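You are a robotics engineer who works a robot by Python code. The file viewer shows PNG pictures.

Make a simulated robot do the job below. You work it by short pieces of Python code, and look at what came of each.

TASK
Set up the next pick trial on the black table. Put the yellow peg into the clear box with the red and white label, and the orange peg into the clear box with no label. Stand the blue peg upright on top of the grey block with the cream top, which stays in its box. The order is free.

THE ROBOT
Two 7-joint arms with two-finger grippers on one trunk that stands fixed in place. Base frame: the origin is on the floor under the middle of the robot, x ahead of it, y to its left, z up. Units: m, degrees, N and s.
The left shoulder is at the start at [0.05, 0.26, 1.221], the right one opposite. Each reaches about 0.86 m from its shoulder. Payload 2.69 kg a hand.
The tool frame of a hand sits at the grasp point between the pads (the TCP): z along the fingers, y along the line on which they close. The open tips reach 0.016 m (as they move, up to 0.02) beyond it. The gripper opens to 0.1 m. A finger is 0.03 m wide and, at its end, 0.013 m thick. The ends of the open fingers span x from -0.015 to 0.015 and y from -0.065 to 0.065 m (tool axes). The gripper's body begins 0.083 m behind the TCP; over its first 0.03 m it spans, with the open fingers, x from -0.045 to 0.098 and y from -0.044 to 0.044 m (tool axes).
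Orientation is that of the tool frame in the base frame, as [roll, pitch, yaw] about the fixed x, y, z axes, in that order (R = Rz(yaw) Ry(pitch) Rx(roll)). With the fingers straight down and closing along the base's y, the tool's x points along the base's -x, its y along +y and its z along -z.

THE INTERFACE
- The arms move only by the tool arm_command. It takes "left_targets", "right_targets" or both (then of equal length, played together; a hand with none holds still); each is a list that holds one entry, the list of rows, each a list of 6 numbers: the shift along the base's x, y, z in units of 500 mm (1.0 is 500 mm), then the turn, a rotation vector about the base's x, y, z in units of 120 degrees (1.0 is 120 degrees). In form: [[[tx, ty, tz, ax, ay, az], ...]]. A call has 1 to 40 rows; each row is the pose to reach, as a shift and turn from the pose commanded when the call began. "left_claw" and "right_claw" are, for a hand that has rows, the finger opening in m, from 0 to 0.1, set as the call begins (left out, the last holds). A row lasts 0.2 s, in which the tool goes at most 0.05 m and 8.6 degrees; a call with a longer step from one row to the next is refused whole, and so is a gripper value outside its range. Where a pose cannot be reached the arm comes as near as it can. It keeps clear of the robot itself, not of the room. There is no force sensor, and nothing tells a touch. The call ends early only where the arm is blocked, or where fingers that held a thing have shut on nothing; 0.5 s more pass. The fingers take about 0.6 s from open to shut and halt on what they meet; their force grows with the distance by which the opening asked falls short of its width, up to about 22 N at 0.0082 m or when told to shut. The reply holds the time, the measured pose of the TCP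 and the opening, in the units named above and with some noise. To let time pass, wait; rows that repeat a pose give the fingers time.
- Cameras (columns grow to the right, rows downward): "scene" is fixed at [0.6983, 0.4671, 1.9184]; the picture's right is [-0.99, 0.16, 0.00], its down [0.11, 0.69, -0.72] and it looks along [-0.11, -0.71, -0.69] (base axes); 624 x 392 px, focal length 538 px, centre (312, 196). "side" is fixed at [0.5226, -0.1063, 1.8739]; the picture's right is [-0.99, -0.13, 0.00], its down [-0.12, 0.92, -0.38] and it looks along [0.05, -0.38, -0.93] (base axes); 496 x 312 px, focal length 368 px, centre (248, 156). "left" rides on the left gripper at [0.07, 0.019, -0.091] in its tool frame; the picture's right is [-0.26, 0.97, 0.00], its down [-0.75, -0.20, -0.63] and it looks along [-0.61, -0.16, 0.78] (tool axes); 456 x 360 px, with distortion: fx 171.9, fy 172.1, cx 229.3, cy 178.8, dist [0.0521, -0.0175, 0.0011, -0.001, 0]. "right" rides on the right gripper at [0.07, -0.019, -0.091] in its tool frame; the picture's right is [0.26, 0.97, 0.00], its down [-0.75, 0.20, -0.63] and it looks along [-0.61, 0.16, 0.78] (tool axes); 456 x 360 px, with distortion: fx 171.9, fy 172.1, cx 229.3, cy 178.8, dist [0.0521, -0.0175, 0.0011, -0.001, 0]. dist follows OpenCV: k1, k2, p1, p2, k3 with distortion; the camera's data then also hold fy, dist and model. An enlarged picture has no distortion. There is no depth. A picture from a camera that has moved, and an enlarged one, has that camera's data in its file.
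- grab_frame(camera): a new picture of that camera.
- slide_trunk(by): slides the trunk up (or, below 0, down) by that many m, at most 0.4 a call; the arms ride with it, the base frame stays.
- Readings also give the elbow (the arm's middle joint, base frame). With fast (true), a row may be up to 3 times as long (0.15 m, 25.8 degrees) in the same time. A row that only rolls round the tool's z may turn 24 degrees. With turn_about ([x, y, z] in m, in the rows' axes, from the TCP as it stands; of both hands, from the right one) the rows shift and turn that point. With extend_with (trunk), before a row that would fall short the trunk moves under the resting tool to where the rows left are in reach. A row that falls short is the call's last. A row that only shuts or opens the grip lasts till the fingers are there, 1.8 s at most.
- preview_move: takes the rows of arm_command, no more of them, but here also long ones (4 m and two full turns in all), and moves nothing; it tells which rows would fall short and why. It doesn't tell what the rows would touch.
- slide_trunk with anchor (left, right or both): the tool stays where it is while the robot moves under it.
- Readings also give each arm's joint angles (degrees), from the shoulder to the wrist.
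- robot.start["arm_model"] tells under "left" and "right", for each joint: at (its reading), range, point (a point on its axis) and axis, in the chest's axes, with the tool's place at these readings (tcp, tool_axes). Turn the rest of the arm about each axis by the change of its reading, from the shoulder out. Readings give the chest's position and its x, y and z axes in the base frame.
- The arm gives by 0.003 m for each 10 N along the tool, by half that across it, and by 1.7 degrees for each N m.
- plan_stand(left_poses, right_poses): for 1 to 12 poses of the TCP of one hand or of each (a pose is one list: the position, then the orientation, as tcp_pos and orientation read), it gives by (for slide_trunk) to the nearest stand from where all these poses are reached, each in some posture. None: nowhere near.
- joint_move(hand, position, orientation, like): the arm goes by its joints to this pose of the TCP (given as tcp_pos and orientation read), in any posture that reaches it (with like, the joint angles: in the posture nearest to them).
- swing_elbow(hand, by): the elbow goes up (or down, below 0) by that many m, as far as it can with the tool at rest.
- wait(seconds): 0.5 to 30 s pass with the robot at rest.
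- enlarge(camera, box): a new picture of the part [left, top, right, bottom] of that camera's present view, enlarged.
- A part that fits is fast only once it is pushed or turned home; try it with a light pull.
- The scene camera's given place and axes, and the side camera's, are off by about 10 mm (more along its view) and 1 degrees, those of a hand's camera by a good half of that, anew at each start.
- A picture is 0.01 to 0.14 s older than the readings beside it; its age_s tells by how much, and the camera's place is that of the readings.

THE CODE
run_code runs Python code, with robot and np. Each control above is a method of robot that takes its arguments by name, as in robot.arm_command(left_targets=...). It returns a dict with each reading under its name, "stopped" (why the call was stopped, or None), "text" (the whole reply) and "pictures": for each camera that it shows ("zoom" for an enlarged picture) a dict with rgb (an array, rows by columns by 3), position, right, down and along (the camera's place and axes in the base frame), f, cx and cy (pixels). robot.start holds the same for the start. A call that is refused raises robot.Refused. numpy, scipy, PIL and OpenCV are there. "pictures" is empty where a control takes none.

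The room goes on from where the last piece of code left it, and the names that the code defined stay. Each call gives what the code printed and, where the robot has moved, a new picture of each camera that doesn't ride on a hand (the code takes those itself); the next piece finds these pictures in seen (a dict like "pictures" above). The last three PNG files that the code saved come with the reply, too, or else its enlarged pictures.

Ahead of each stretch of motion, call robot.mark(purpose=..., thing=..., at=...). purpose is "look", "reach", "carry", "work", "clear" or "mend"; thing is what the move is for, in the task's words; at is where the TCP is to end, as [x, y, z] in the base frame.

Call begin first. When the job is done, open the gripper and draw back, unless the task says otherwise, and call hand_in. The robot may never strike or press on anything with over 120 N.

Request:
begin()

```text
The code runs in /workdir/runs/start0.
clock: 0.0
left_tcp_pos: [0.3751, -0.0395, 1.1913]
left_orientation: [180.0, 0.1, 180.0]
left_finger_gap: 0.0999
left_joint angles: [120.8, 6.7, -92.6, 93.4, -59.5, 89.4, -94.2]
left_elbow: [0.3298, 0.279, 1.3896]
right_tcp_pos: [0.2796, -0.3457, 1.1782]
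right_orientation: [180.0, 0.0, 179.9]
right_finger_gap: 0.1
right_joint angles: [12.4, 116.7, 12.7, 133.3, -53.5, 89.6, -136.8]
right_elbow: [0.0339, -0.5526, 1.3739]
trunk travel left (down, up): [-0.279, 0.044]
chest position: [-0.0004, 0.0004, 1.2212]
chest axes: [[1.0, -0.0002, 0.0], [0.0002, 1.0, 0.0], [0.0, 0.0, 1.0]]
at 0 s; pictures: scene, side
```

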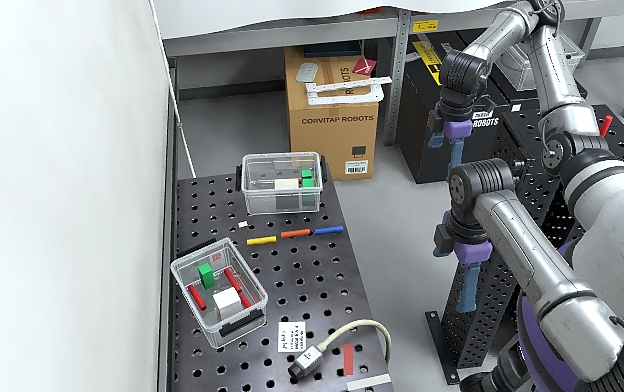

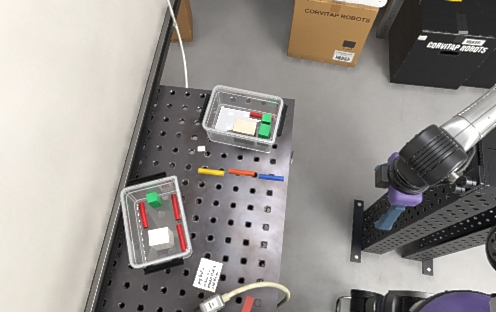

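```python
from PIL import Image
print(robot.start.keys())
def save(p,name):
    Image.fromarray(p['rgb']).save(name)
Z={}
for n,(c,b) in {'sceneA':('scene',[225,135,345,245]),'sceneB':('scene',[160,230,290,360]),'sideA':('side',[185,75,305,190])}.items():
    r=robot.enlarge(camera=c,box=b)
    Z[n]=r['pictures']['zoom']; save(Z[n],n+'.png')
    print(n,{k:(v if k!='rgb' else v.shape) for k,v in Z[n].items()})
print(robot.start['arm_model'])
for c in robot.start['pictures']:
    print(c,{k:(v if k!='rgb' else v.shape) for k,v in robot.start['pictures'][c].items()})
```

```text
dict_keys(['stopped', 'text', 'clock', 'left_tcp_pos', 'left_orientation', 'left_finger_gap', 'left_joint angles', 'left_elbow', 'right_tcp_pos', 'right_orientation', 'right_finger_gap', 'right_joint angles', 'right_elbow', 'trunk travel left (down, up)', 'chest position', 'chest axes', 'pictures', 'arm_model'])
sceneA {'position': array([0.6983, 0.4671, 1.9184]), 'right': array([-0.9873,  0.1587,  0.    ]), 'down': array([ 0.1102,  0.6855, -0.7197]), 'along': array([-0.1142, -0.7106, -0.6943]), 'f': 1919.0, 'cx': 408.2, 'cy': 217.4, 'age_s': 0.041, 'rgb': (392, 624, 3)}
sceneB {'position': array([0.6983, 0.4671, 1.9184]), 'right': array([-0.9873,  0.1587,  0.    ]), 'down': array([ 0.1102,  0.6855, -0.7197]), 'along': array([-0.1142, -0.7106, -0.6943]), 'f': 1623.8, 'cx': 574.3, 'cy': -102.5, 'age_s': 0.041, 'rgb': (392, 624, 3)}
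sideA {'position': array([ 0.5226, -0.1063,  1.8739]), 'right': array([-0.9912, -0.1321,  0.    ]), 'down': array([-0.1222,  0.9172, -0.3792]), 'along': array([ 0.0501, -0.3759, -0.9253]), 'f': 997.9, 'cx': 256.1, 'cy': 219.8, 'age_s': 0.025, 'rgb': (312, 496, 3)}
{'left': {'at': [120.8, 6.73, -92.64, 93.38, -59.45, 89.4, -94.16], 'range': [[-66.0, 170.0], [-23.0, 147.0], [-147.0, 147.0], [2.0, 144.0], [-164.0, 164.0], [-115.0, 115.0], [-172.0, 172.0]], 'point': [[0.05, 0.1914, 0.0], [0.05, 0.26, 0.0], [0.1345, 0.2716, 0.0503], [0.334, 0.2788, 0.1682], [0.3587, 0.1779, 0.1774], [0.3747, -0.0391, 0.1753], [0.3748, -0.0392, 0.1203]], 'axis': [[0.0, -1.0, 0.0], [-0.512, 0.0, 0.859], [-0.8531, -0.1172, -0.5085], [0.5069, 0.0457, -0.8608], [-0.0737, 0.9972, 0.0096], [0.9973, 0.0737, 0.0006], [-0.0007, 0.0008, 1.0]], 'slides': [False, False, False, False, False, False, False], 'tcp': [0.3749, -0.0393, -0.0297], 'tool_axes': [[-1.0, -0.0011, -0.0007], [-0.0011, 1.0, -0.0008], [0.0007, -0.0008, -1.0]]}, 'right': {'at': [12.45, 116.66, 12.74, 133.26, -53.48, 89.59, -136.78], 'range': [[-66.0, 170.0], [-23.0, 147.0], [-147.0, 147.0], [2.0, 144.0], [-164.0, 164.0], [-115.0, 115.0], [-172.0, 172.0]], 'point': [[0.05, -0.1914, 0.0], [0.05, -0.26, 0.0], [0.0404, -0.3485, 0.0434], [0.0363, -0.5529, 0.1526], [0.122, -0.4945, 0.1638], [0.2806, -0.3455, 0.1623], [0.2806, -0.3455, 0.1073]], 'axis': [[0.0, -1.0, 0.0], [-0.9765, 0.0, -0.2156], [-0.0967, -0.8937, 0.4382], [-0.4033, 0.4377, 0.8036], [0.7289, 0.6845, -0.007], [-0.6845, 0.729, 0.0], [0.0001, 0.0001, -1.0]], 'slides': [False, False, False, False, False, False, False], 'tcp': [0.2806, -0.3455, -0.0427], 'tool_axes': [[-1.0, 0.0003, -0.0001], [0.0003, 1.0, 0.0001], [0.0001, 0.0001, -1.0]]}}
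scene {'position': array([0.6983, 0.4671, 1.9184]), 'right': array([-0.9873,  0.1587,  0.    ]), 'down': array([ 0.1102,  0.6855, -0.7197]), 'along': array([-0.1142, -0.7106, -0.6943]), 'f': 538.5, 'cx': 312.0, 'cy': 196.0, 'age_s': 0.041, 'rgb': (392, 624, 3)}
right {'position': array([ 0.21  , -0.3634,  1.2696]), 'right': array([-2.568e-01,  9.665e-01,  2.000e-04]), 'down': array([0.7507, 0.1993, 0.6299]), 'along': array([ 0.6087,  0.1619, -0.7767]), 'f': 171.9, 'cx': 229.3, 'cy': 178.8, 'fy': 172.1, 'dist': array([ 0.0521, -0.0175,  0.0011, -0.001 ,  0.    ]), 'model': 'radial', 'age_s': 0.021, 'rgb': (360, 456, 3)}
left {'position': array([ 0.3025, -0.0217,  1.284 ]), 'right': array([ 0.2553,  0.9668, -0.0013]), 'down': array([ 0.7506, -0.1973,  0.6306]), 'along': array([ 0.6094, -0.1619, -0.7762]), 'f': 171.9, 'cx': 229.3, 'cy': 178.8, 'fy': 172.1, 'dist': array([ 0.0521, -0.0175,  0.0011, -0.001 ,  0.    ]), 'model': 'radial', 'age_s': 0.036, 'rgb': (360, 456, 3)}
side {'position': array([ 0.5226, -0.1063,  1.8739]), 'right': array([-0.9912, -0.1321,  0.    ]), 'down': array([-0.1222,  0.9172, -0.3792]), 'along': array([ 0.0501, -0.3759, -0.9253]), 'f': 367.8, 'cx': 248.0, 'cy': 156.0, 'age_s': 0.025, 'rgb': (312, 496, 3)}
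at 0 s; pictures: sceneA.png, sceneB.png, sideA.png
```

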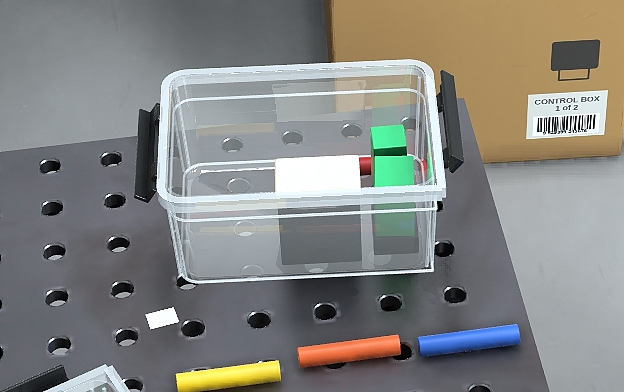

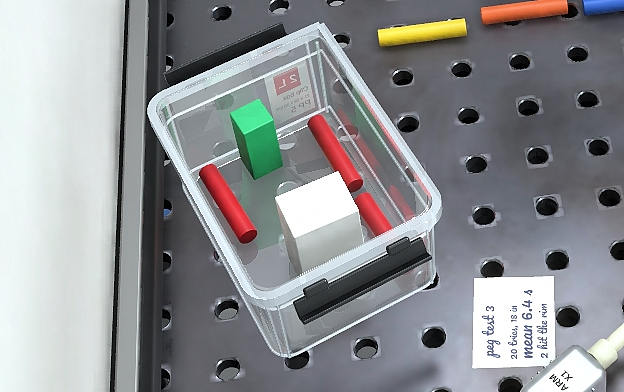

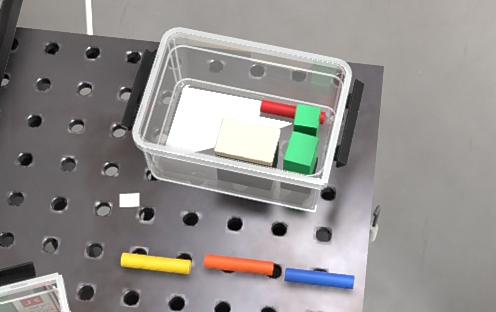

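```python
def zoom(n,c,b):
    r=robot.enlarge(camera=c,box=b)
    Z[n]=r['pictures']['zoom']; 
    im=Image.fromarray(Z[n]['rgb']); im=im.resize((im.width*2,im.height*2),Image.LANCZOS); im.save(n+'.png')
    print(n,{k:(v if k!='rgb' else v.shape) for k,v in Z[n].items() if k in('f','cx','cy','rgb')})
zoom('sideB','side',[105,168,265,278])
zoom('sideA2','side',[195,80,305,155])
zoom('sideP','side',[190,140,300,205])
```

```text
sideB {'f': 1043.2, 'cx': 426.7, 'cy': -34.0, 'rgb': (312, 496, 3)}
sideA2 {'f': 1530.1, 'cx': 239.7, 'cy': 316.2, 'rgb': (312, 496, 3)}
sideP {'f': 1658.5, 'cx': 261.5, 'cy': 81.6, 'rgb': (312, 496, 3)}
at 0 s; pictures: sideB.png, sideA2.png, sideP.png
```

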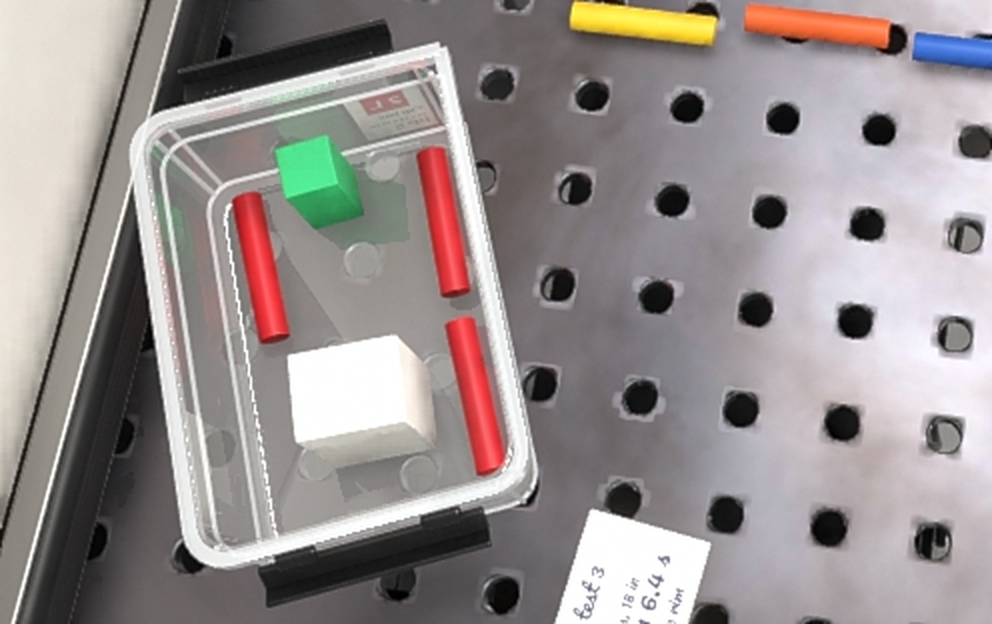

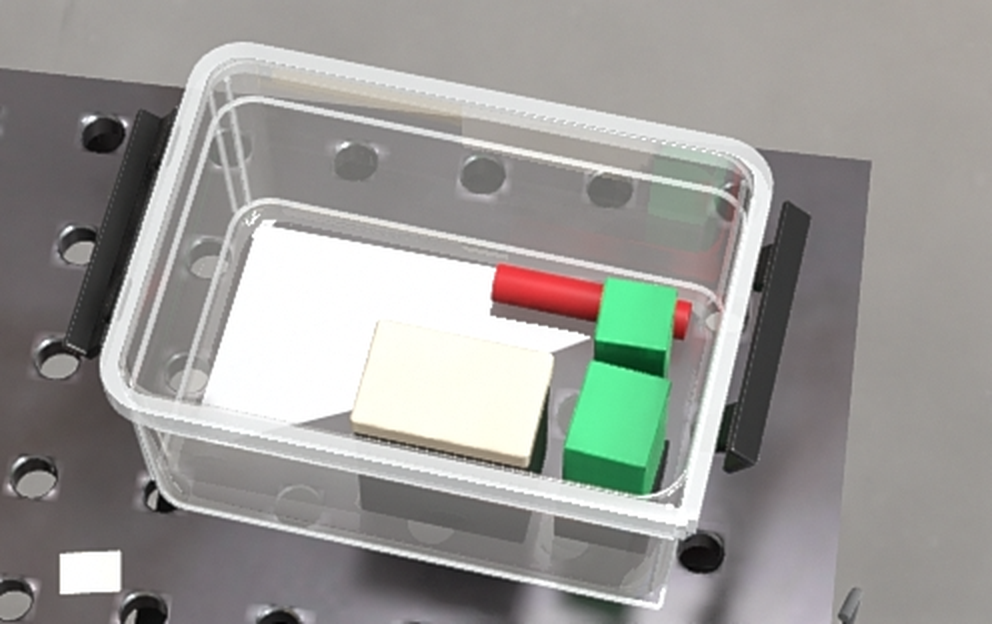

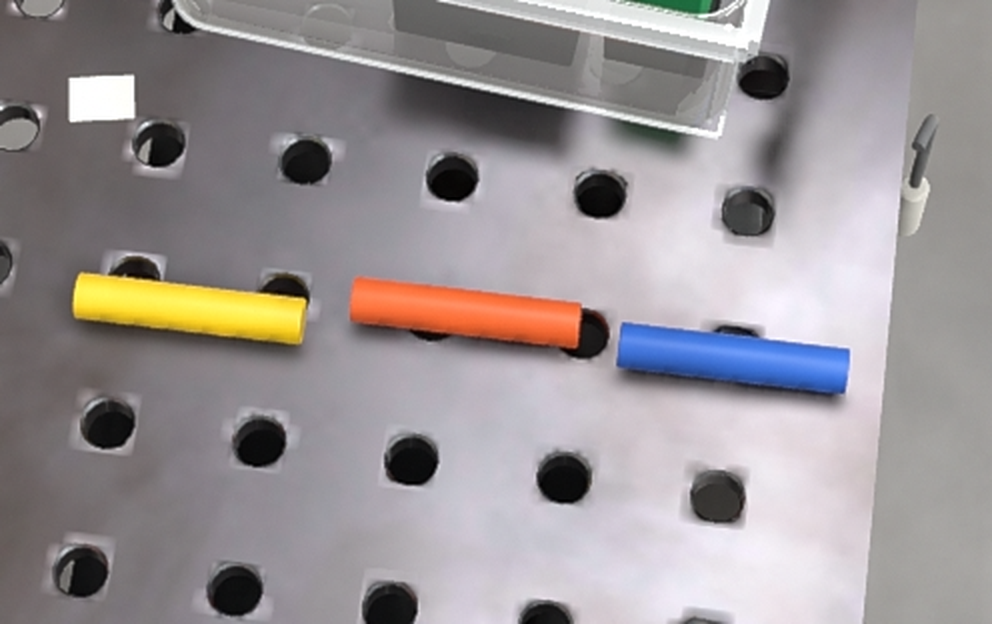

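```python
zoom('sceneP','scene',[235,195,355,265])
zoom('sceneA2','scene',[230,148,334,218])
a=robot.start['pictures']['left']['rgb'];b=robot.start['pictures']['right']['rgb']
im=Image.fromarray(np.hstack([a,b]));im.resize((im.width*2,im.height*2),Image.LANCZOS).save('hands.png')
```

```text
sceneP {'f': 2800.2, 'cx': 400.4, 'cy': 19.2, 'rgb': (392, 624, 3)}
sceneA2 {'f': 3015.6, 'cx': 480.0, 'cy': 268.8, 'rgb': (392, 624, 3)}
at 0 s; pictures: sceneP.png, sceneA2.png, hands.png
```

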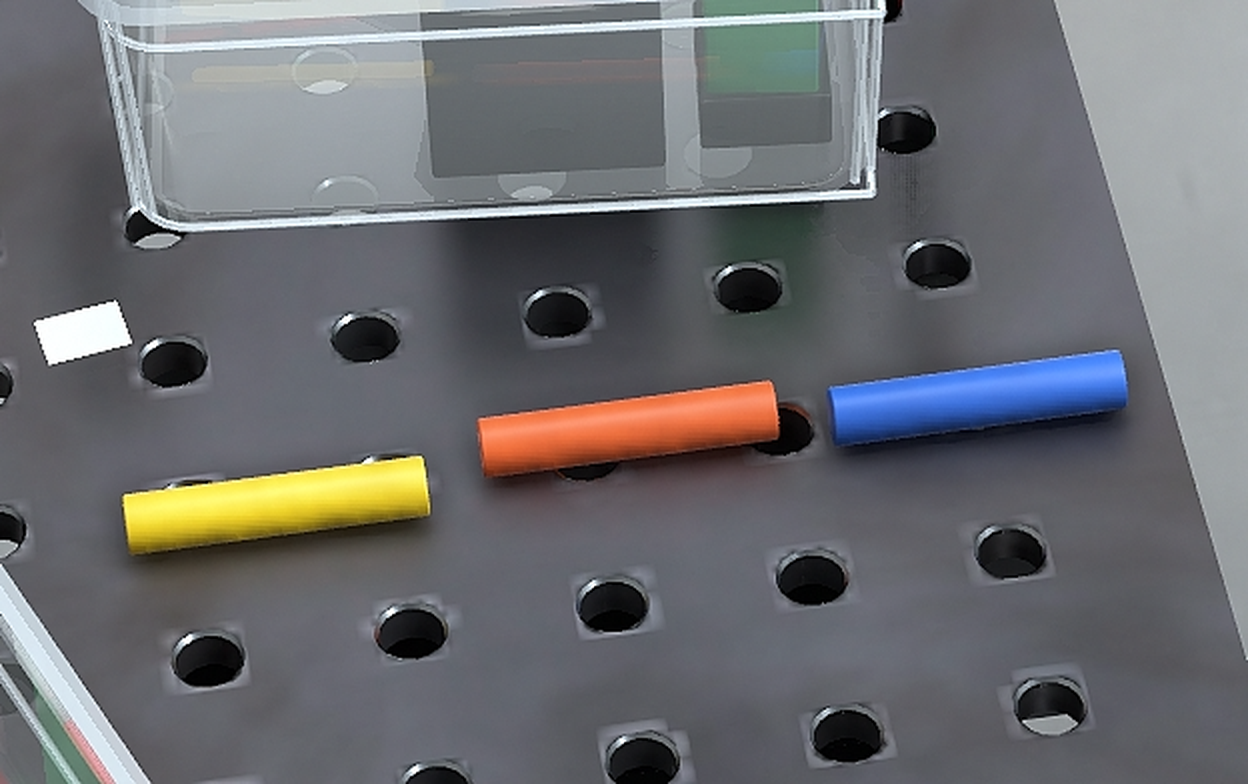

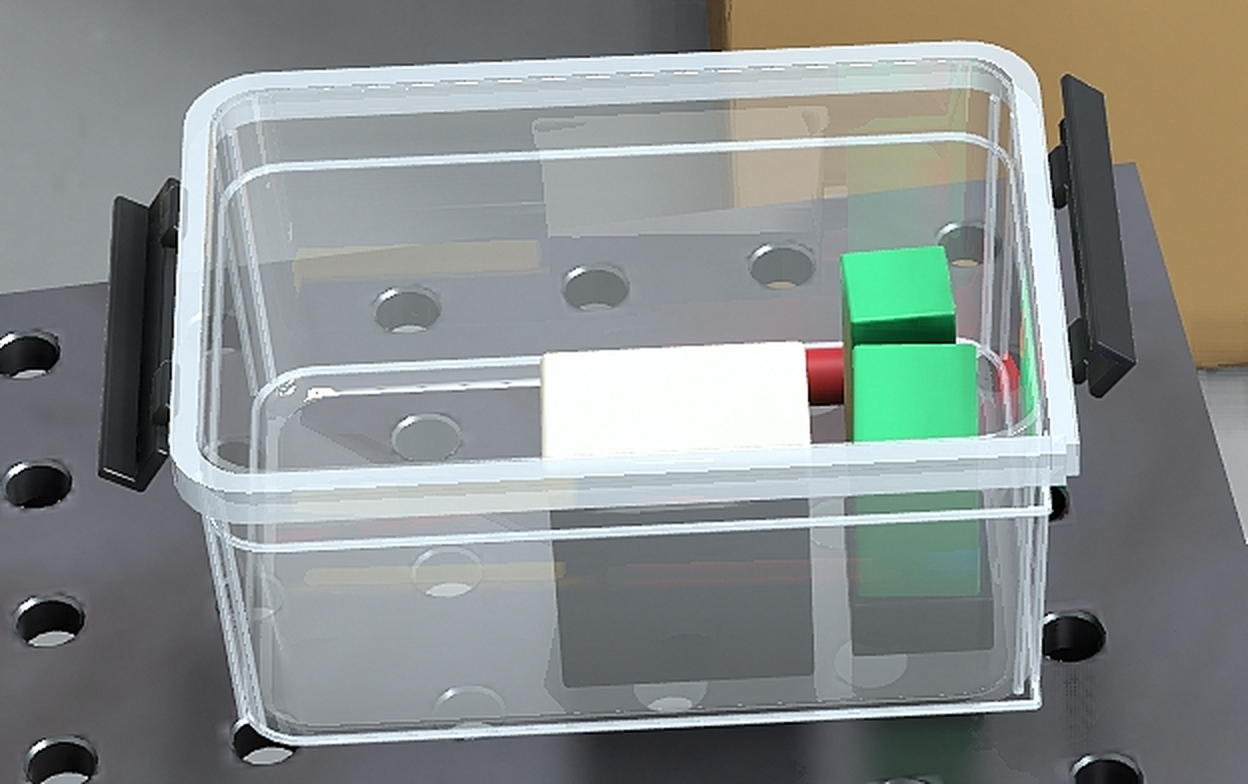

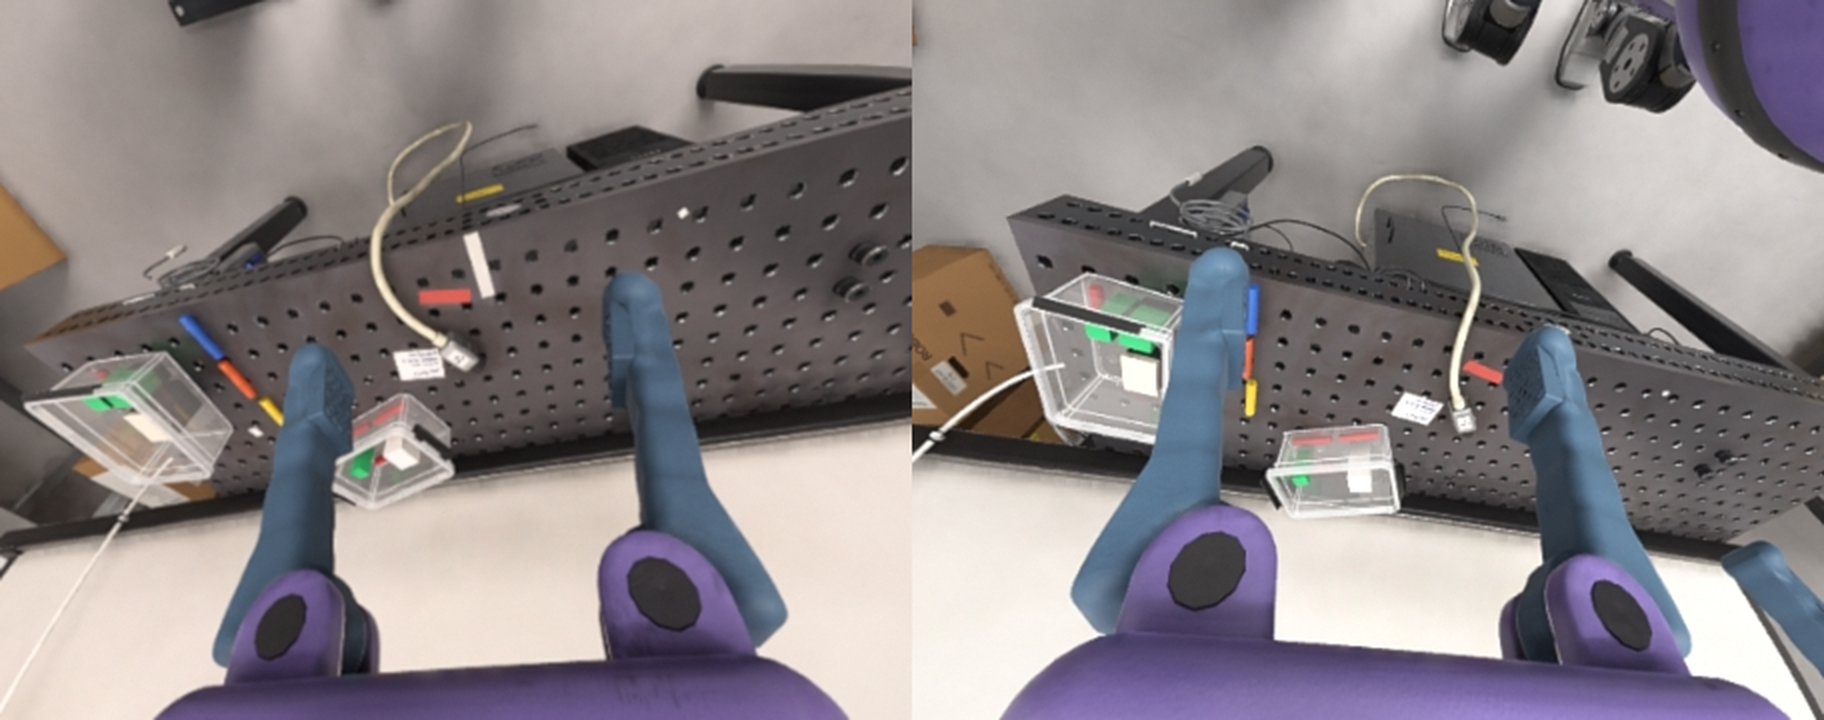

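```python
import cv2
from scipy.spatial.transform import Rotation as Rot
np.set_printoptions(precision=4,suppress=True)
def ray(p,u,v,s=1):
    u=u/s;v=v/s
    if 'dist' in p and p.get('dist') is not None:
        K=np.array([[p['f'],0,p['cx']],[0,p['fy'],p['cy']],[0,0,1]])
        x,y=cv2.undistortPoints(np.array([[[u,v]]],float),K,np.array(p['dist']))[0,0]
    else:
        x=(u-p['cx'])/p['f'];y=(v-p['cy'])/p['f']
    d=p['along']+x*p['right']+y*p['down']
    return np.array(p['position']),d/np.linalg.norm(d)
def tri(*rs):
    A=np.zeros((3,3));b=np.zeros(3)
    for o,d in rs:
        M=np.eye(3)-np.outer(d,d);A+=M;b+=M@o
    x=np.linalg.solve(A,b)
    return x,np.array([np.linalg.norm(np.cross(x-o,d)) for o,d in rs])
def onz(r,z):
    o,d=r;return o+d*(z-o[2])/d[2]
pts={'y0':((78,296),(127,523)),'y1':((303,321),(427,485)),'o0':((353,299),(481,447)),'o1':((580,325),(776,409)),'b0':((620,345),(832,417)),'b1':((848,371),(1124,378)),
'h1':((159,144),(173,362)),'h2':((305,160),(365,337)),'h3':((452,177),(557,312)),'h4':((600,194),(747,287)),'h5':((748,211),(937,263)),
'g1':((107,423),(208,658)),'g2':((259,441),(411,631)),'g3':((411,460),(612,604)),'g4':((563,477),(811,577)),'g5':((717,496),(1010,550))}
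for k,(a,b) in pts.items():
    print(k,*tri(ray(Z['sideP'],*a,2),ray(Z['sceneP'],*b,2)))
ptsA={'blk_bl':((379,321),(542,354)),'blk_br':((553,353),(804,342)),'g_bl':((608,279),(841,254)),'g_br':((677,288),(945,246)),'g2_bl':((593,362),(854,346)),'g2_br':((669,378),(975,344)),'rimcorner':((695,520),(1077,438)),'botcorner':((662,607),(1040,708)),'tabcorner':((871,161),(1135,162))}
for k,(a,b) in ptsA.items():
    print(k,*tri(ray(Z['sideA2'],*a,2),ray(Z['sceneA2'],*b,2)))
```

```text
y0 [ 0.7138 -0.4456  0.8859] [0.0041 0.0041]
y1 [ 0.641  -0.446   0.8868] [0.0034 0.0034]
o0 [ 0.6264 -0.4549  0.8883] [0.0035 0.0035]
o1 [ 0.5535 -0.4549  0.89  ] [0.0028 0.0028]
b0 [ 0.5403 -0.4498  0.8902] [0.0028 0.0028]
b1 [ 0.4679 -0.4495  0.8927] [0.0019 0.0019]
h1 [ 0.6985 -0.5029  0.8796] [0.0042 0.0042]
h2 [ 0.6502 -0.503   0.8808] [0.0039 0.0039]
h3 [ 0.6016 -0.5024  0.8827] [0.0035 0.0035]
h4 [ 0.5533 -0.502   0.8845] [0.0032 0.0032]
h5 [ 0.505  -0.5016  0.8861] [0.0025 0.0025]
g1 [ 0.6982 -0.4077  0.8771] [0.0037 0.0037]
g2 [ 0.6495 -0.4078  0.8781] [0.0034 0.0034]
g3 [ 0.6009 -0.4072  0.8799] [0.0032 0.0032]
g4 [ 0.5526 -0.4075  0.8809] [0.0027 0.0027]
g5 [ 0.504  -0.407   0.8827] [0.0022 0.0022]
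blk_bl [ 0.6245 -0.586   0.9625] [0.0044 0.0044]
blk_br [ 0.5639 -0.5811  0.9626] [0.0032 0.0032]
g_bl [ 0.5498 -0.6129  0.9605] [0.004 0.004]
g_br [ 0.5254 -0.6121  0.9607] [0.0031 0.0031]
g2_bl [ 0.5512 -0.5818  0.9586] [0.004 0.004]
g2_br [ 0.524  -0.5787  0.9586] [0.0027 0.0027]
rimcorner [ 0.5104 -0.5166  0.9834] [0.0029 0.0029]
botcorner [ 0.5166 -0.5259  0.8875] [0.0027 0.0027]
tabcorner [ 0.4601 -0.7094  0.8967] [0.0029 0.0029]
at 0 s; pictures: none, as the robot has not moved
```

```python
zoom('R1','right',[150,125,290,235])
zoom('R2','right',[40,90,190,230])
zoom('L1','left',[10,140,160,250])
for n in ['R1','R2','L1']: print({k:v for k,v in Z[n].items() if k!='rgb'})
```

```text
R1 {'f': 564.9, 'cx': 257.5, 'cy': 176.0, 'rgb': (360, 456, 3)}
R2 {'f': 447.1, 'cx': 515.0, 'cy': 227.6, 'rgb': (360, 456, 3)}
L1 {'f': 550.5, 'cx': 674.0, 'cy': 129.4, 'rgb': (360, 456, 3)}
{'position': array([ 0.21  , -0.3634,  1.2696]), 'right': array([-0.2568,  0.9665,  0.0002]), 'down': array([0.7507, 0.1993, 0.6299]), 'along': array([ 0.6087,  0.1619, -0.7767]), 'f': 564.9, 'cx': 257.5, 'cy': 176.0, 'age_s': 0.021}
{'position': array([ 0.21  , -0.3634,  1.2696]), 'right': array([-0.2568,  0.9665,  0.0002]), 'down': array([0.7507, 0.1993, 0.6299]), 'along': array([ 0.6087,  0.1619, -0.7767]), 'f': 447.1, 'cx': 515.0, 'cy': 227.6, 'age_s': 0.021}
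{'position': array([ 0.3025, -0.0217,  1.284 ]), 'right': array([ 0.2553,  0.9668, -0.0013]), 'down': array([ 0.7506, -0.1973,  0.6306]), 'along': array([ 0.6094, -0.1619, -0.7762]), 'f': 550.5, 'cx': 674.0, 'cy': 129.4, 'age_s': 0.036}
at 0 s; pictures: R1.png, R2.png, L1.png
```

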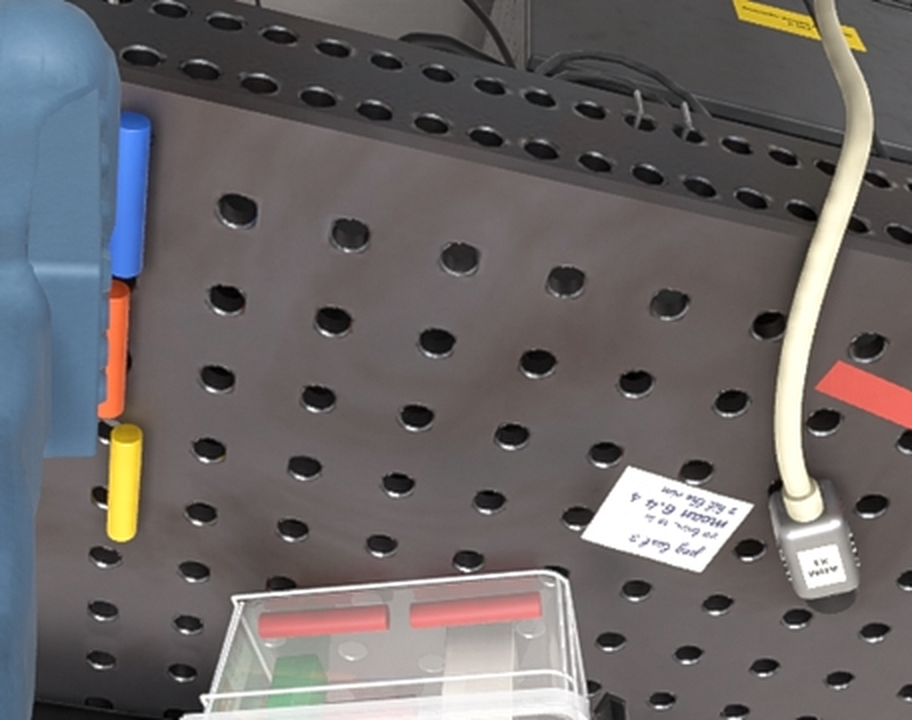

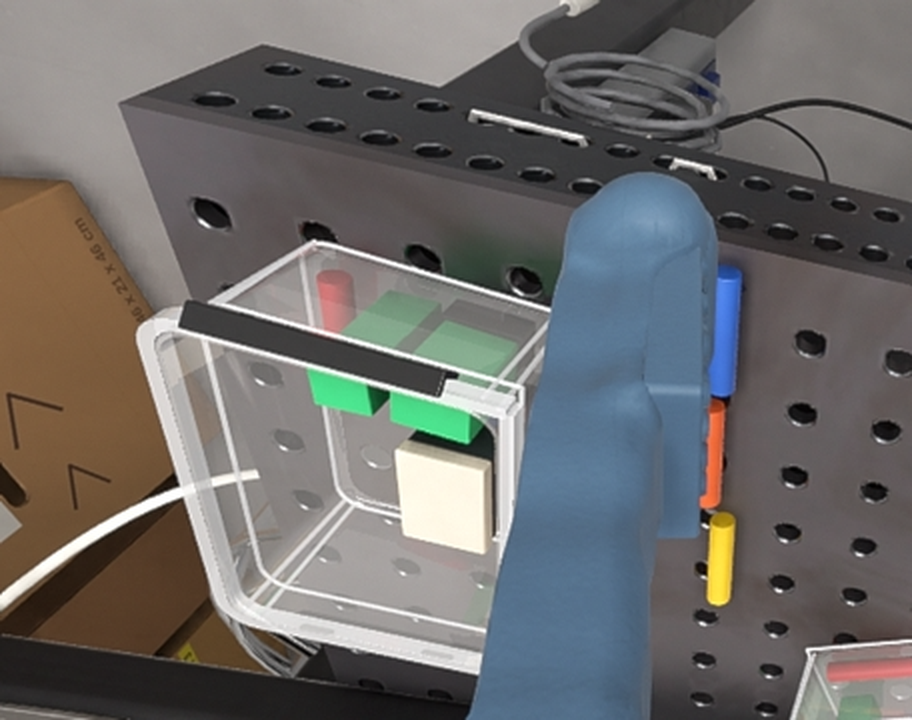

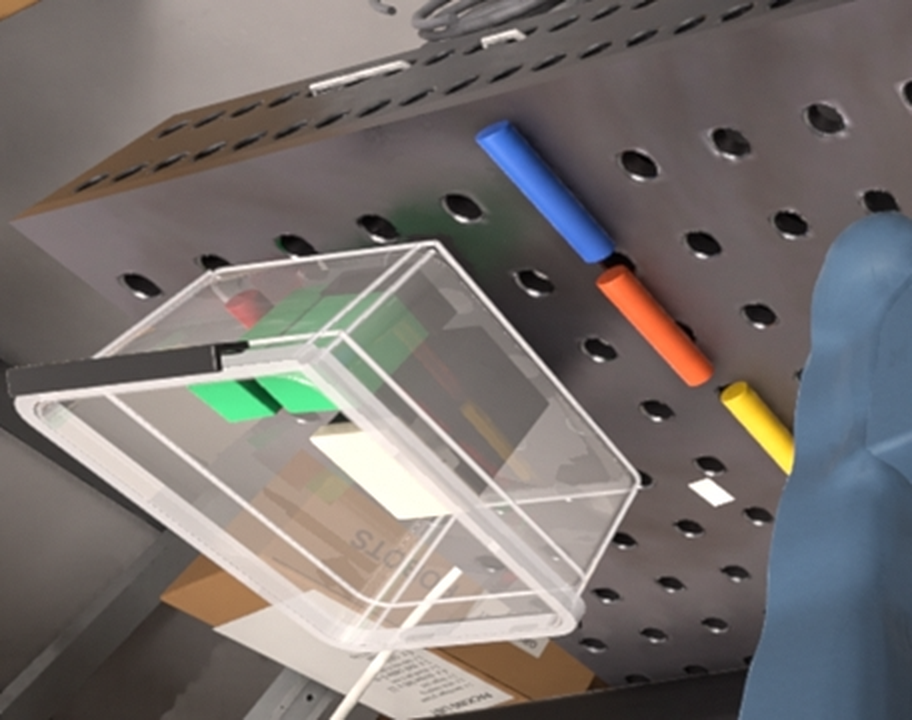

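```python
from scipy.optimize import least_squares
CAM={'sceneA':'scene','sceneB':'scene','sceneP':'scene','sceneA2':'scene','sideA':'side','sideB':'side','sideA2':'side','sideP':'side','R1':'right','R2':'right','L1':'left'}
cams=['scene','side','right','left']
H=[] # (pic,i,j,u,v) in the picture's own pixels
def addH(pic,d,s=2):
    for (i,j),(u,v) in d.items(): H.append((pic,i,j,u/s,v/s))
addH('R1',{(0,0):(237,210),(0,1):(350,235),(0,2):(460,259),(0,3):(565,282),(0,4):(669,304),(0,6):(868,347),(1,0):(226,299),(1,1):(333,321),(1,2):(437,343),(1,3):(538,363),(1,4):(636,383),(1,5):(731,402),(1,6):(823,421),(2,0):(217,378),(2,1):(318,398),(2,2):(416,417),(2,3):(512,436),(2,4):(605,454),(3,0):(209,449),(3,1):(304,467),(3,2):(398,484),(3,3):(490,501),(4,0):(201,513),(4,1):(292,530),(4,2):(381,546),(5,0):(194,571),(6,0):(188,624),(7,0):(182,672),(5,-1):(105,556),(6,-1):(103,610),(7,-1):(101,660)})
addH('R2',{(0,0):(810,344),(0,-6):(211,213),(0,-3):(524,281)})
addH('L1',{(0,0):(638,165),(0,-2):(462,207),(0,-3):(377,228),(0,-6):(140,285),(1,0):(702,244),(2,0):(758,315),(0,1):(729,142),(0,2):(825,119),(1,1):(790,224),(1,-2):(534,283),(2,-2):(599,349),(3,-2):(657,410),(4,-2):(710,465),(5,-2):(758,516)})
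for k,(a,b) in pts.items():
    if k[0] in 'hg':
        ij=(5-int(k[1]),-2 if k[0]=='h' else 0); addH('sideP',{ij:a}); addH('sceneP',{ij:b})
def corr(p,c,X):
    k=cams.index(c); t=X[5+6*k:8+6*k]; w=X[8+6*k:11+6*k]
    R=np.array([p['right'],p['down'],p['along']]).T
    R2=R@Rot.from_rotvec(w).as_matrix()
    q=dict(p); q['position']=np.array(p['position'])+R@t; q['right'],q['down'],q['along']=R2.T
    return q
def proj(p,P):
    P=np.atleast_2d(P); R=np.array([p['right'],p['down'],p['along']]); c=(P-p['position'])@R.T
    if p.get('dist') is not None:
        K=np.array([[p['f'],0,p['cx']],[0,p['fy'],p['cy']],[0,0,1]])
        return cv2.projectPoints(c,np.zeros(3),np.zeros(3),K,np.array(p['dist']))[0][:,0]
    return c[:,:2]/c[:,2:]*p['f']+[p['cx'],p['cy']]
def hole(i,j,X):
    c,s=np.cos(X[3]),np.sin(X[3]); i=np.asarray(i);j=np.asarray(j)
    return np.stack([X[0]+X[4]*(c*i-s*j),X[1]+X[4]*(s*i+c*j),X[2]+0*i],-1)
def res(X):
    r=[]
    for pic in sorted(set(h[0] for h in H)):
        a=np.array([h[1:] for h in H if h[0]==pic])
        r.append(((proj(corr(Z[pic],CAM[pic],X),hole(a[:,0],a[:,1],X))-a[:,2:])/0.8).ravel())
    for k,c in enumerate(cams):
        f=1 if k<2 else 0.55
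        r.append(X[5+6*k:8+6*k]/(np.array([.006,.006,.01])*f)); r.append(X[8+6*k:11+6*k]/(np.radians(0.6)*f))
    r.append([(X[4]-0.05)/pitch_sig])
    return np.concatenate(r)
pitch_sig=0.01
X=np.zeros(29);X[:5]=[.505,-.407,.87,0,.05]
s=least_squares(res,X,x_scale=0.01);X=s.x;print(X[:5],s.cost)
def autoH(pic,l,s=2):
    q=corr(Z[pic],CAM[pic],X)
    for u,v in l:
        P=onz(ray(q,u,v,s),X[2]); ij=(P[:2]-X[:2])/X[4]
        if np.abs(ij-np.round(ij)).max()<0.2: H.append((pic,*np.round(ij),u/s,v/s))
        else: print('skip',pic,u,v,ij)
autoH('sideB',[(497,84),(591,95),(687,106),(782,118),(879,129),(975,141),(575,188),(673,200),(769,212),(867,224),(965,236),(557,285),(656,297),(755,309),(855,321),(955,334),(639,397),(740,410),(842,423),(944,436),(623,499),(726,514),(829,527),(933,541),(499,594)])
autoH('sceneB',[(403,77),(461,69),(520,61),(578,54),(408,124),(468,116),(528,108),(588,99),(475,165),(537,156),(598,147),(483,215),(546,206),(609,197),(556,259),(566,316),(366,348),(228,369),(226,309)],1)
autoH('sceneA2',[(407,310),(595,288),(782,264),(28,355),(38,485),(50,621),(62,761),(1073,635)])
autoH('sideA2',[(103,134),(355,161),(482,175),(701,551),(34,478)])
for pitch_sig in (0.01,1e-5):
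    s=least_squares(res,X,x_scale=0.01);X=s.x
    sd=np.sqrt(np.diag(np.linalg.inv(s.jac.T@s.jac)))
    print(X[:5],sd[:5],s.cost,len(H));print(X[5:].reshape(4,6)*[1000,1000,1000,57.3,57.3,57.3])
C=lambda n: corr(Z[n],CAM[n],X)
for k,(a,b) in list(pts.items())[:6]:
    print(k,*tri(ray(C('sideP'),*a,2),ray(C('sceneP'),*b,2)))
for k,(a,b) in ptsA.items():
    print(k,*tri(ray(C('sideA2'),*a,2),ray(C('sceneA2'),*b,2)))
```

```text
[ 0.5004 -0.4212  0.8493  0.0018  0.0499] 10.628424515750297
[ 0.5016 -0.4226  0.848   0.0005  0.05  ] [0.003  0.003  0.0046 0.0033 0.0004] 28.207179080974942 125
[[ 6.1328  4.0977  3.0229 -0.271  -0.1474  0.6657]
 [ 2.2473  2.0041 -6.532   0.4597 -0.0881  0.4327]
 [-4.6897  3.6011  1.2449  0.0023 -0.6473  0.0152]
 [ 1.6053 -2.4364 -1.1154 -0.0886  0.1076 -0.0439]]
[ 0.5015 -0.4225  0.8482  0.0005  0.05  ] [0.0028 0.0023 0.003  0.0033 0.    ] 28.209282010785774 125
[[ 6.2287  4.0698  3.428  -0.271  -0.1464  0.666 ]
 [ 2.3035  2.0626 -6.3023  0.4586 -0.0863  0.4329]
 [-4.6203  3.6712  1.2672  0.0014 -0.6466  0.016 ]
 [ 1.556  -2.4057 -1.105  -0.0894  0.1064 -0.0438]]
y0 [ 0.7173 -0.4617  0.8572] [0.0001 0.0001]
y1 [ 0.6425 -0.4627  0.8556] [0.0001 0.0001]
o0 [ 0.6274 -0.4721  0.8564] [0.0001 0.0001]
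o1 [ 0.5522 -0.4726  0.8557] [0.0001 0.0001]
b0 [ 0.5386 -0.4674  0.8557] [0.0001 0.0001]
b1 [ 0.4635 -0.4675  0.856 ] [0.0003 0.0003]
blk_bl [ 0.6241 -0.6107  0.9285] [0.0003 0.0003]
blk_br [ 0.5614 -0.6066  0.9263] [0.0004 0.0004]
g_bl [ 0.5464 -0.641   0.9221] [0.0004 0.0004]
g_br [ 0.521  -0.6406  0.9214] [0.0002 0.0002]
g2_bl [ 0.5481 -0.6076  0.9216] [0.0006 0.0006]
g2_br [ 0.5199 -0.6047  0.9207] [0.0005 0.0005]
rimcorner [ 0.5062 -0.5382  0.9484] [0. 0.]
botcorner [ 0.5133 -0.5484  0.849 ] [0. 0.]
tabcorner [ 0.4519 -0.7475  0.8478] [0. 0.]
at 0 s; pictures: none, as the robot has not moved
```

```python
print('block top')
for nm,a,b in [('far,+x',(379,321),(403,538)),('far,-x',(553,353),(395,450)),('near,-x',(527,458),(487,460)),('near,+x',(352,422),(486,553))]:
    print(nm,*tri(ray(C('sideA2'),*a,2),ray(C('R2'),*b,2)), onz(ray(C('sideA2'),*a,2),0.927))
print('boxA rim outer')
for a in [(205,55),(245,42),(740,138),(773,185),(695,522),(130,405),(101,365)]: print(a,onz(ray(C('sideA2'),*a,2),0.948))
print('boxA rim inner')
for a in [(205,95),(250,60),(725,153),(752,195),(685,470),(650,497),(150,393),(122,360)]: print(a,onz(ray(C('sideA2'),*a,2),0.948))
print('boxA floor')
for a in [(255,222),(205,400),(175,505),(662,607),(270,200),(700,285)]: print(a,onz(ray(C('sideA2'),*a,2),0.851))
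print('red A',[onz(ray(C('sideA2'),*a,2),0.859) for a in [(495,283),(690,320)]])
print('greens',[onz(ray(C('sideA2'),*a,2),0.921) for a in [(595,338),(670,348),(565,450),(645,465)]])
print('boxB rim outer')
for a in [(442,44),(160,108),(131,150),(187,540),(230,570),(505,500),(533,460)]: print(a,onz(ray(C('sideB'),*a,2),0.948))
print('boxB inner')
for a in [(415,66),(170,122),(146,160),(200,530),(235,553),(495,485),(515,450),(440,90)]: print(a,onz(ray(C('sideB'),*a,2),0.948))
print('B things')
for nm,a,b in [('rimcorner',(442,44),(322,22)),('green tl',(276,146),(230,112)),('green tr',(329,135),(259,98)),('white tl',(288,353),(275,197)),('white tr',(396,335),(338,171)),('white br',(405,419),(358,209)),('white bl',(294,439),(294,237)),('red1a',(246,196),(207,170)),('red1b',(275,337),(247,236)),('red2a',(431,151),(316,121)),('red2b',(456,291),(355,184))]:
    print(nm,*tri(ray(C('sideB'),*a,2),ray(C('sceneB'),*b,1)))
print([onz(ray(C('sideB'),*a,2),0.859) for a in [(460,322),(490,470)]])
print('green base',[onz(ray(C('sideB'),*a,2),0.851) for a in [(313,227),(363,214)]])
print('wall/rail',[onz(ray(C('sideB'),*a,2),0.85) for a in [(240,10),(60,620)]])
```

```text
block top
far,+x [ 0.6236 -0.6099  0.9305] [0.0004 0.0004] [ 0.624  -0.6114  0.927 ]
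far,-x [ 0.5617 -0.6051  0.9285] [0.0003 0.0003] [ 0.5617 -0.6063  0.927 ]
near,-x [ 0.5663 -0.5675  0.9192] [0.0008 0.0008] [ 0.5659 -0.5646  0.927 ]
near,+x [ 0.6278 -0.5704  0.9277] [0.0001 0.0001] [ 0.6279 -0.5709  0.927 ]
boxA rim outer
(205, 55) [ 0.6986 -0.6994  0.948 ]
(245, 42) [ 0.6852 -0.7066  0.948 ]
(740, 138) [ 0.5052 -0.6885  0.948 ]
(773, 185) [ 0.4919 -0.6708  0.948 ]
(695, 522) [ 0.5062 -0.5377  0.948 ]
(130, 405) [ 0.7014 -0.5576  0.948 ]
(101, 365) [ 0.7139 -0.5715  0.948 ]
boxA rim inner
(205, 95) [ 0.6959 -0.6828  0.948 ]
(250, 60) [ 0.6822 -0.6993  0.948 ]
(725, 153) [ 0.5098 -0.6817  0.948 ]
(752, 195) [ 0.4988 -0.6659  0.948 ]
(685, 470) [ 0.5114 -0.5565  0.948 ]
(650, 497) [ 0.5221 -0.545   0.948 ]
(150, 393) [ 0.6955 -0.5629  0.948 ]
(122, 360) [ 0.7071 -0.5743  0.948 ]
boxA floor
(255, 222) [ 0.6859 -0.689   0.851 ]
(205, 400) [ 0.6927 -0.6106  0.851 ]
(175, 505) [ 0.6968 -0.5661  0.851 ]
(662, 607) [ 0.5134 -0.5475  0.851 ]
(270, 200) [ 0.6816 -0.6994  0.851 ]
(700, 285) [ 0.5127 -0.6826  0.851 ]
red A [array([ 0.5901, -0.6694,  0.859 ]), array([ 0.5151, -0.6627,  0.859 ])]
greens [array([ 0.548 , -0.6173,  0.921 ]), array([ 0.5212, -0.6166,  0.921 ]), array([ 0.5534, -0.5722,  0.921 ]), array([ 0.5252, -0.5699,  0.921 ])]
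boxB rim outer
(442, 44) [ 0.7589 -0.4078  0.948 ]
(160, 108) [ 0.8836 -0.3602  0.948 ]
(131, 150) [ 0.8918 -0.3386  0.948 ]
(187, 540) [ 0.8225 -0.171   0.948 ]
(230, 570) [ 0.801  -0.1611  0.948 ]
(505, 500) [ 0.6894 -0.2047  0.948 ]
(533, 460) [ 0.6804 -0.223   0.948 ]
boxB inner
(415, 66) [ 0.7693 -0.3954  0.948 ]
(170, 122) [ 0.8772 -0.3541  0.948 ]
(146, 160) [ 0.8836 -0.3347  0.948 ]
(200, 530) [ 0.8179 -0.1758  0.948 ]
(235, 553) [ 0.8006 -0.1683  0.948 ]
(495, 485) [ 0.6949 -0.2104  0.948 ]
(515, 450) [ 0.6891 -0.2263  0.948 ]
(440, 90) [ 0.7552 -0.3852  0.948 ]
B things
rimcorner [ 0.7589 -0.4082  0.9462] [0.0005 0.0005]
green tl [ 0.8372 -0.3585  0.911 ] [0.0003 0.0003]
green tr [ 0.8135 -0.3671  0.9123] [0.0006 0.0006]
white tl [ 0.8032 -0.2585  0.9289] [0.0002 0.0002]
white tr [ 0.7559 -0.2725  0.9306] [0. 0.]
white br [ 0.7437 -0.2358  0.9312] [0. 0.]
white bl [ 0.7911 -0.2209  0.9297] [0.0005 0.0005]
red1a [ 0.8632 -0.3447  0.86  ] [0. 0.]
red1b [ 0.8329 -0.2771  0.8589] [0.0005 0.0005]
red2a [ 0.7754 -0.3794  0.8595] [0.0002 0.0002]
red2b [ 0.7481 -0.31    0.8613] [0.0001 0.0001]
[array([ 0.7437, -0.2956,  0.859 ]), array([ 0.7154, -0.2274,  0.859 ])]
green base [array([ 0.8288, -0.3352,  0.851 ]), array([ 0.8051, -0.345 ,  0.851 ])]
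wall/rail [array([ 0.8937, -0.4454,  0.85  ]), array([ 0.9047, -0.1352,  0.85  ])]
at 0 s; pictures: none, as the robot has not moved
```

```python
zoom('G1','scene',[400,40,520,175]); CAM['G1']='scene'
zoom('G2','scene',[400,150,540,320]); CAM['G2']='scene'
zoom('G3','side',[350,115,480,240]); CAM['G3']='side'
```

```text
G1 {'f': 1563.7, 'cx': -117.7, 'cy': 453.0, 'rgb': (392, 624, 3)}
G2 {'f': 1241.7, 'cx': -52.3, 'cy': 106.1, 'rgb': (392, 624, 3)}
G3 {'f': 918.0, 'cx': -123.0, 'cy': 102.3, 'rgb': (312, 496, 3)}
at 0 s; pictures: G1.png, G2.png, G3.png
```

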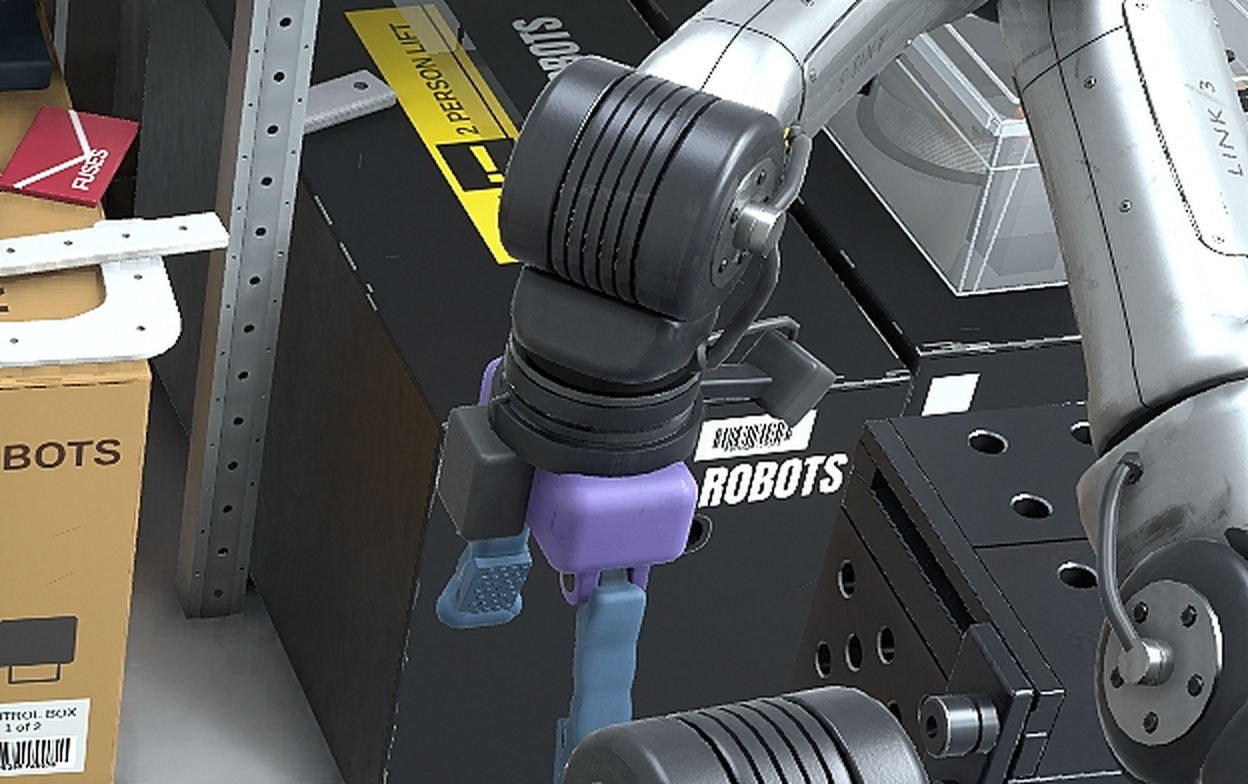

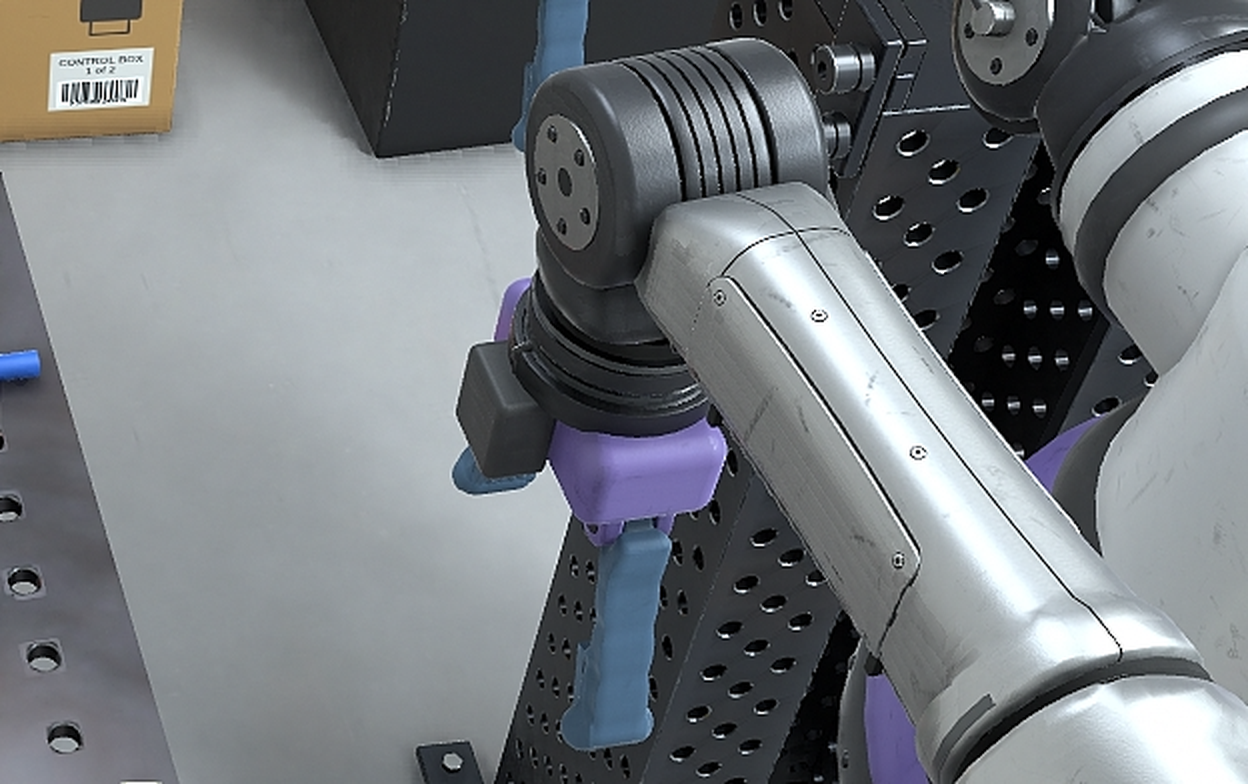

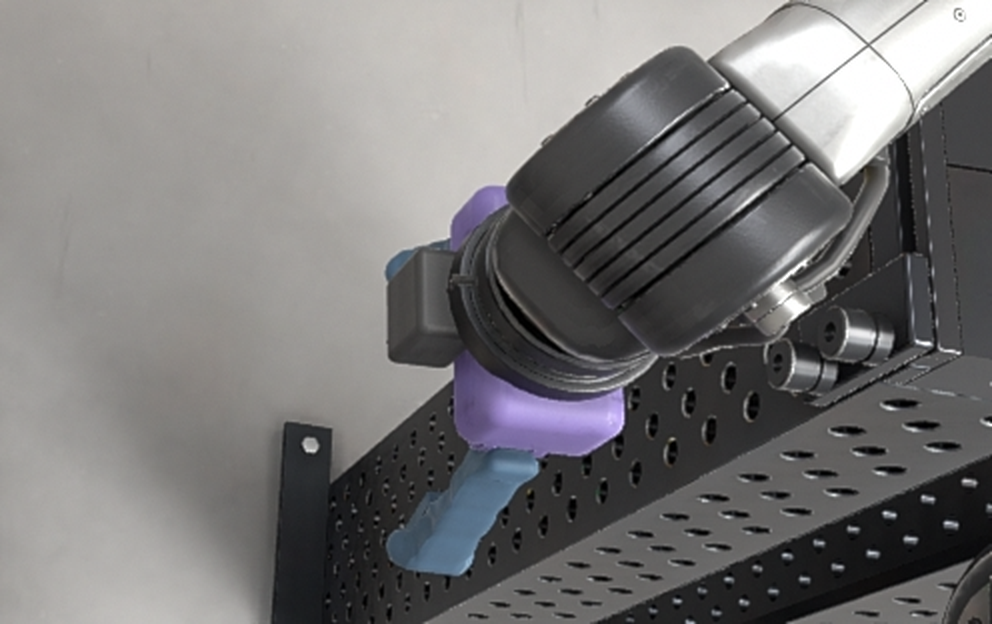

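```python
def onplane(r,n,p0):
    o,d=r;n=np.array(n,float);return o+d*((np.array(p0)-o)@n)/(d@n)
Lt=np.array(robot.start['left_tcp_pos']);R0=np.diag([-1.,1,-1])
def totool(P): return R0.T@(P-Lt)
print('finger outline (y=.058)')
for a in [(562,722),(575,748),(648,738),(653,718),(580,648),(645,660)]: print(a,totool(onplane(ray(C('G2'),*a,2),[0,1,0],Lt+[0,.06,0])))
for nm,a,b in [('tip +x',(572,745),(398,566)),('tip -x',(648,738),(468,574)),('finger top -x',(668,535),(538,458)),('body bl',(583,520),(472,444)),('body br',(708,503),(580,455)),('grey near top',(470,347),(388,340)),('grey near bottom',(484,477),(392,362))]:
    P,e=tri(ray(C('G2'),*a,2),ray(C('G3'),*b,2));print(nm,totool(P),e)
zoom('R3','right',[60,110,400,360]);CAM['R3']='right'
def ori(tilt,yaw=0,roll=0):
    # tilt>0: fingers point outward (+x before yaw); roll: lean about the peg axis
    return Rot.from_euler('z',yaw,degrees=True)*Rot.from_euler('x',roll,degrees=True)*Rot.from_euler('y',-tilt,degrees=True)*Rot.from_matrix(R0)
def pose(p,R): return list(map(float,p))+list(map(float,R.as_euler('xyz',degrees=True)))
for nm,p,R in [('yel grasp %d'%t,[.67,-.462,.872],ori(t)) for t in (0,10,20,30)]+[('yel place %d'%t,[.785,-.305,.885],ori(t,-15)) for t in (15,20,25,30,35)]+[('or place',[.64,-.652,.875],ori(t,5,r)) for t,r in ((0,0),(10,0),(20,0),(15,-10),(25,0))]+[('blue grasp %d'%t,[.51,-.467,.875],ori(t)) for t in (-30,-45,-55,45)]+[('blue place',[.595,-.588,.985],ori(45,-30))]:
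    print(nm,robot.plan_stand(right_poses=[pose(p,R)])['text'])
```

```text
finger outline (y=.058)
(562, 722) [-0.0164  0.06    0.0048]
(575, 748) [-0.0083  0.06    0.0227]
(648, 738) [0.0187 0.06   0.0235]
(653, 718) [0.0179 0.06   0.011 ]
(580, 648) [-0.0182  0.06   -0.0387]
(645, 660) [ 0.0073  0.06   -0.0258]
tip +x [ 0.3426 -0.4461  0.8599] [0.0047 0.0047]
tip -x [ 0.4055 -0.4494  0.8716] [0.0043 0.0043]
finger top -x [ 0.3993 -0.5007  0.6902] [0.0013 0.0013]
body bl [ 0.3292 -0.4925  0.6472] [0.0059 0.0059]
body br [ 0.4156 -0.4936  0.6492] [0.0001 0.0001]
grey near top [ 0.209  -0.4897  0.4442] [0.0011 0.0011]
grey near bottom [ 0.2795 -0.5563  0.6665] [0.0032 0.0032]
R3 {'f': 238.6, 'cx': 226.4, 'cy': 109.6, 'rgb': (360, 456, 3)}
yel grasp 0 by: None
yel grasp 10 by: None
yel grasp 20 by: -0.1
yel grasp 30 by: -0.1
yel place 15 by: None
yel place 20 by: None
yel place 25 by: None
yel place 30 by: None
yel place 35 by: None
or place by: None
or place by: None
or place by: None
or place by: None
or place by: None
blue grasp -30 by: -0.1
blue grasp -45 by: None
blue grasp -55 by: None
blue grasp 45 by: 0.0
blue place by: 0.0
at 0 s; pictures: scene, side, R3.png
```

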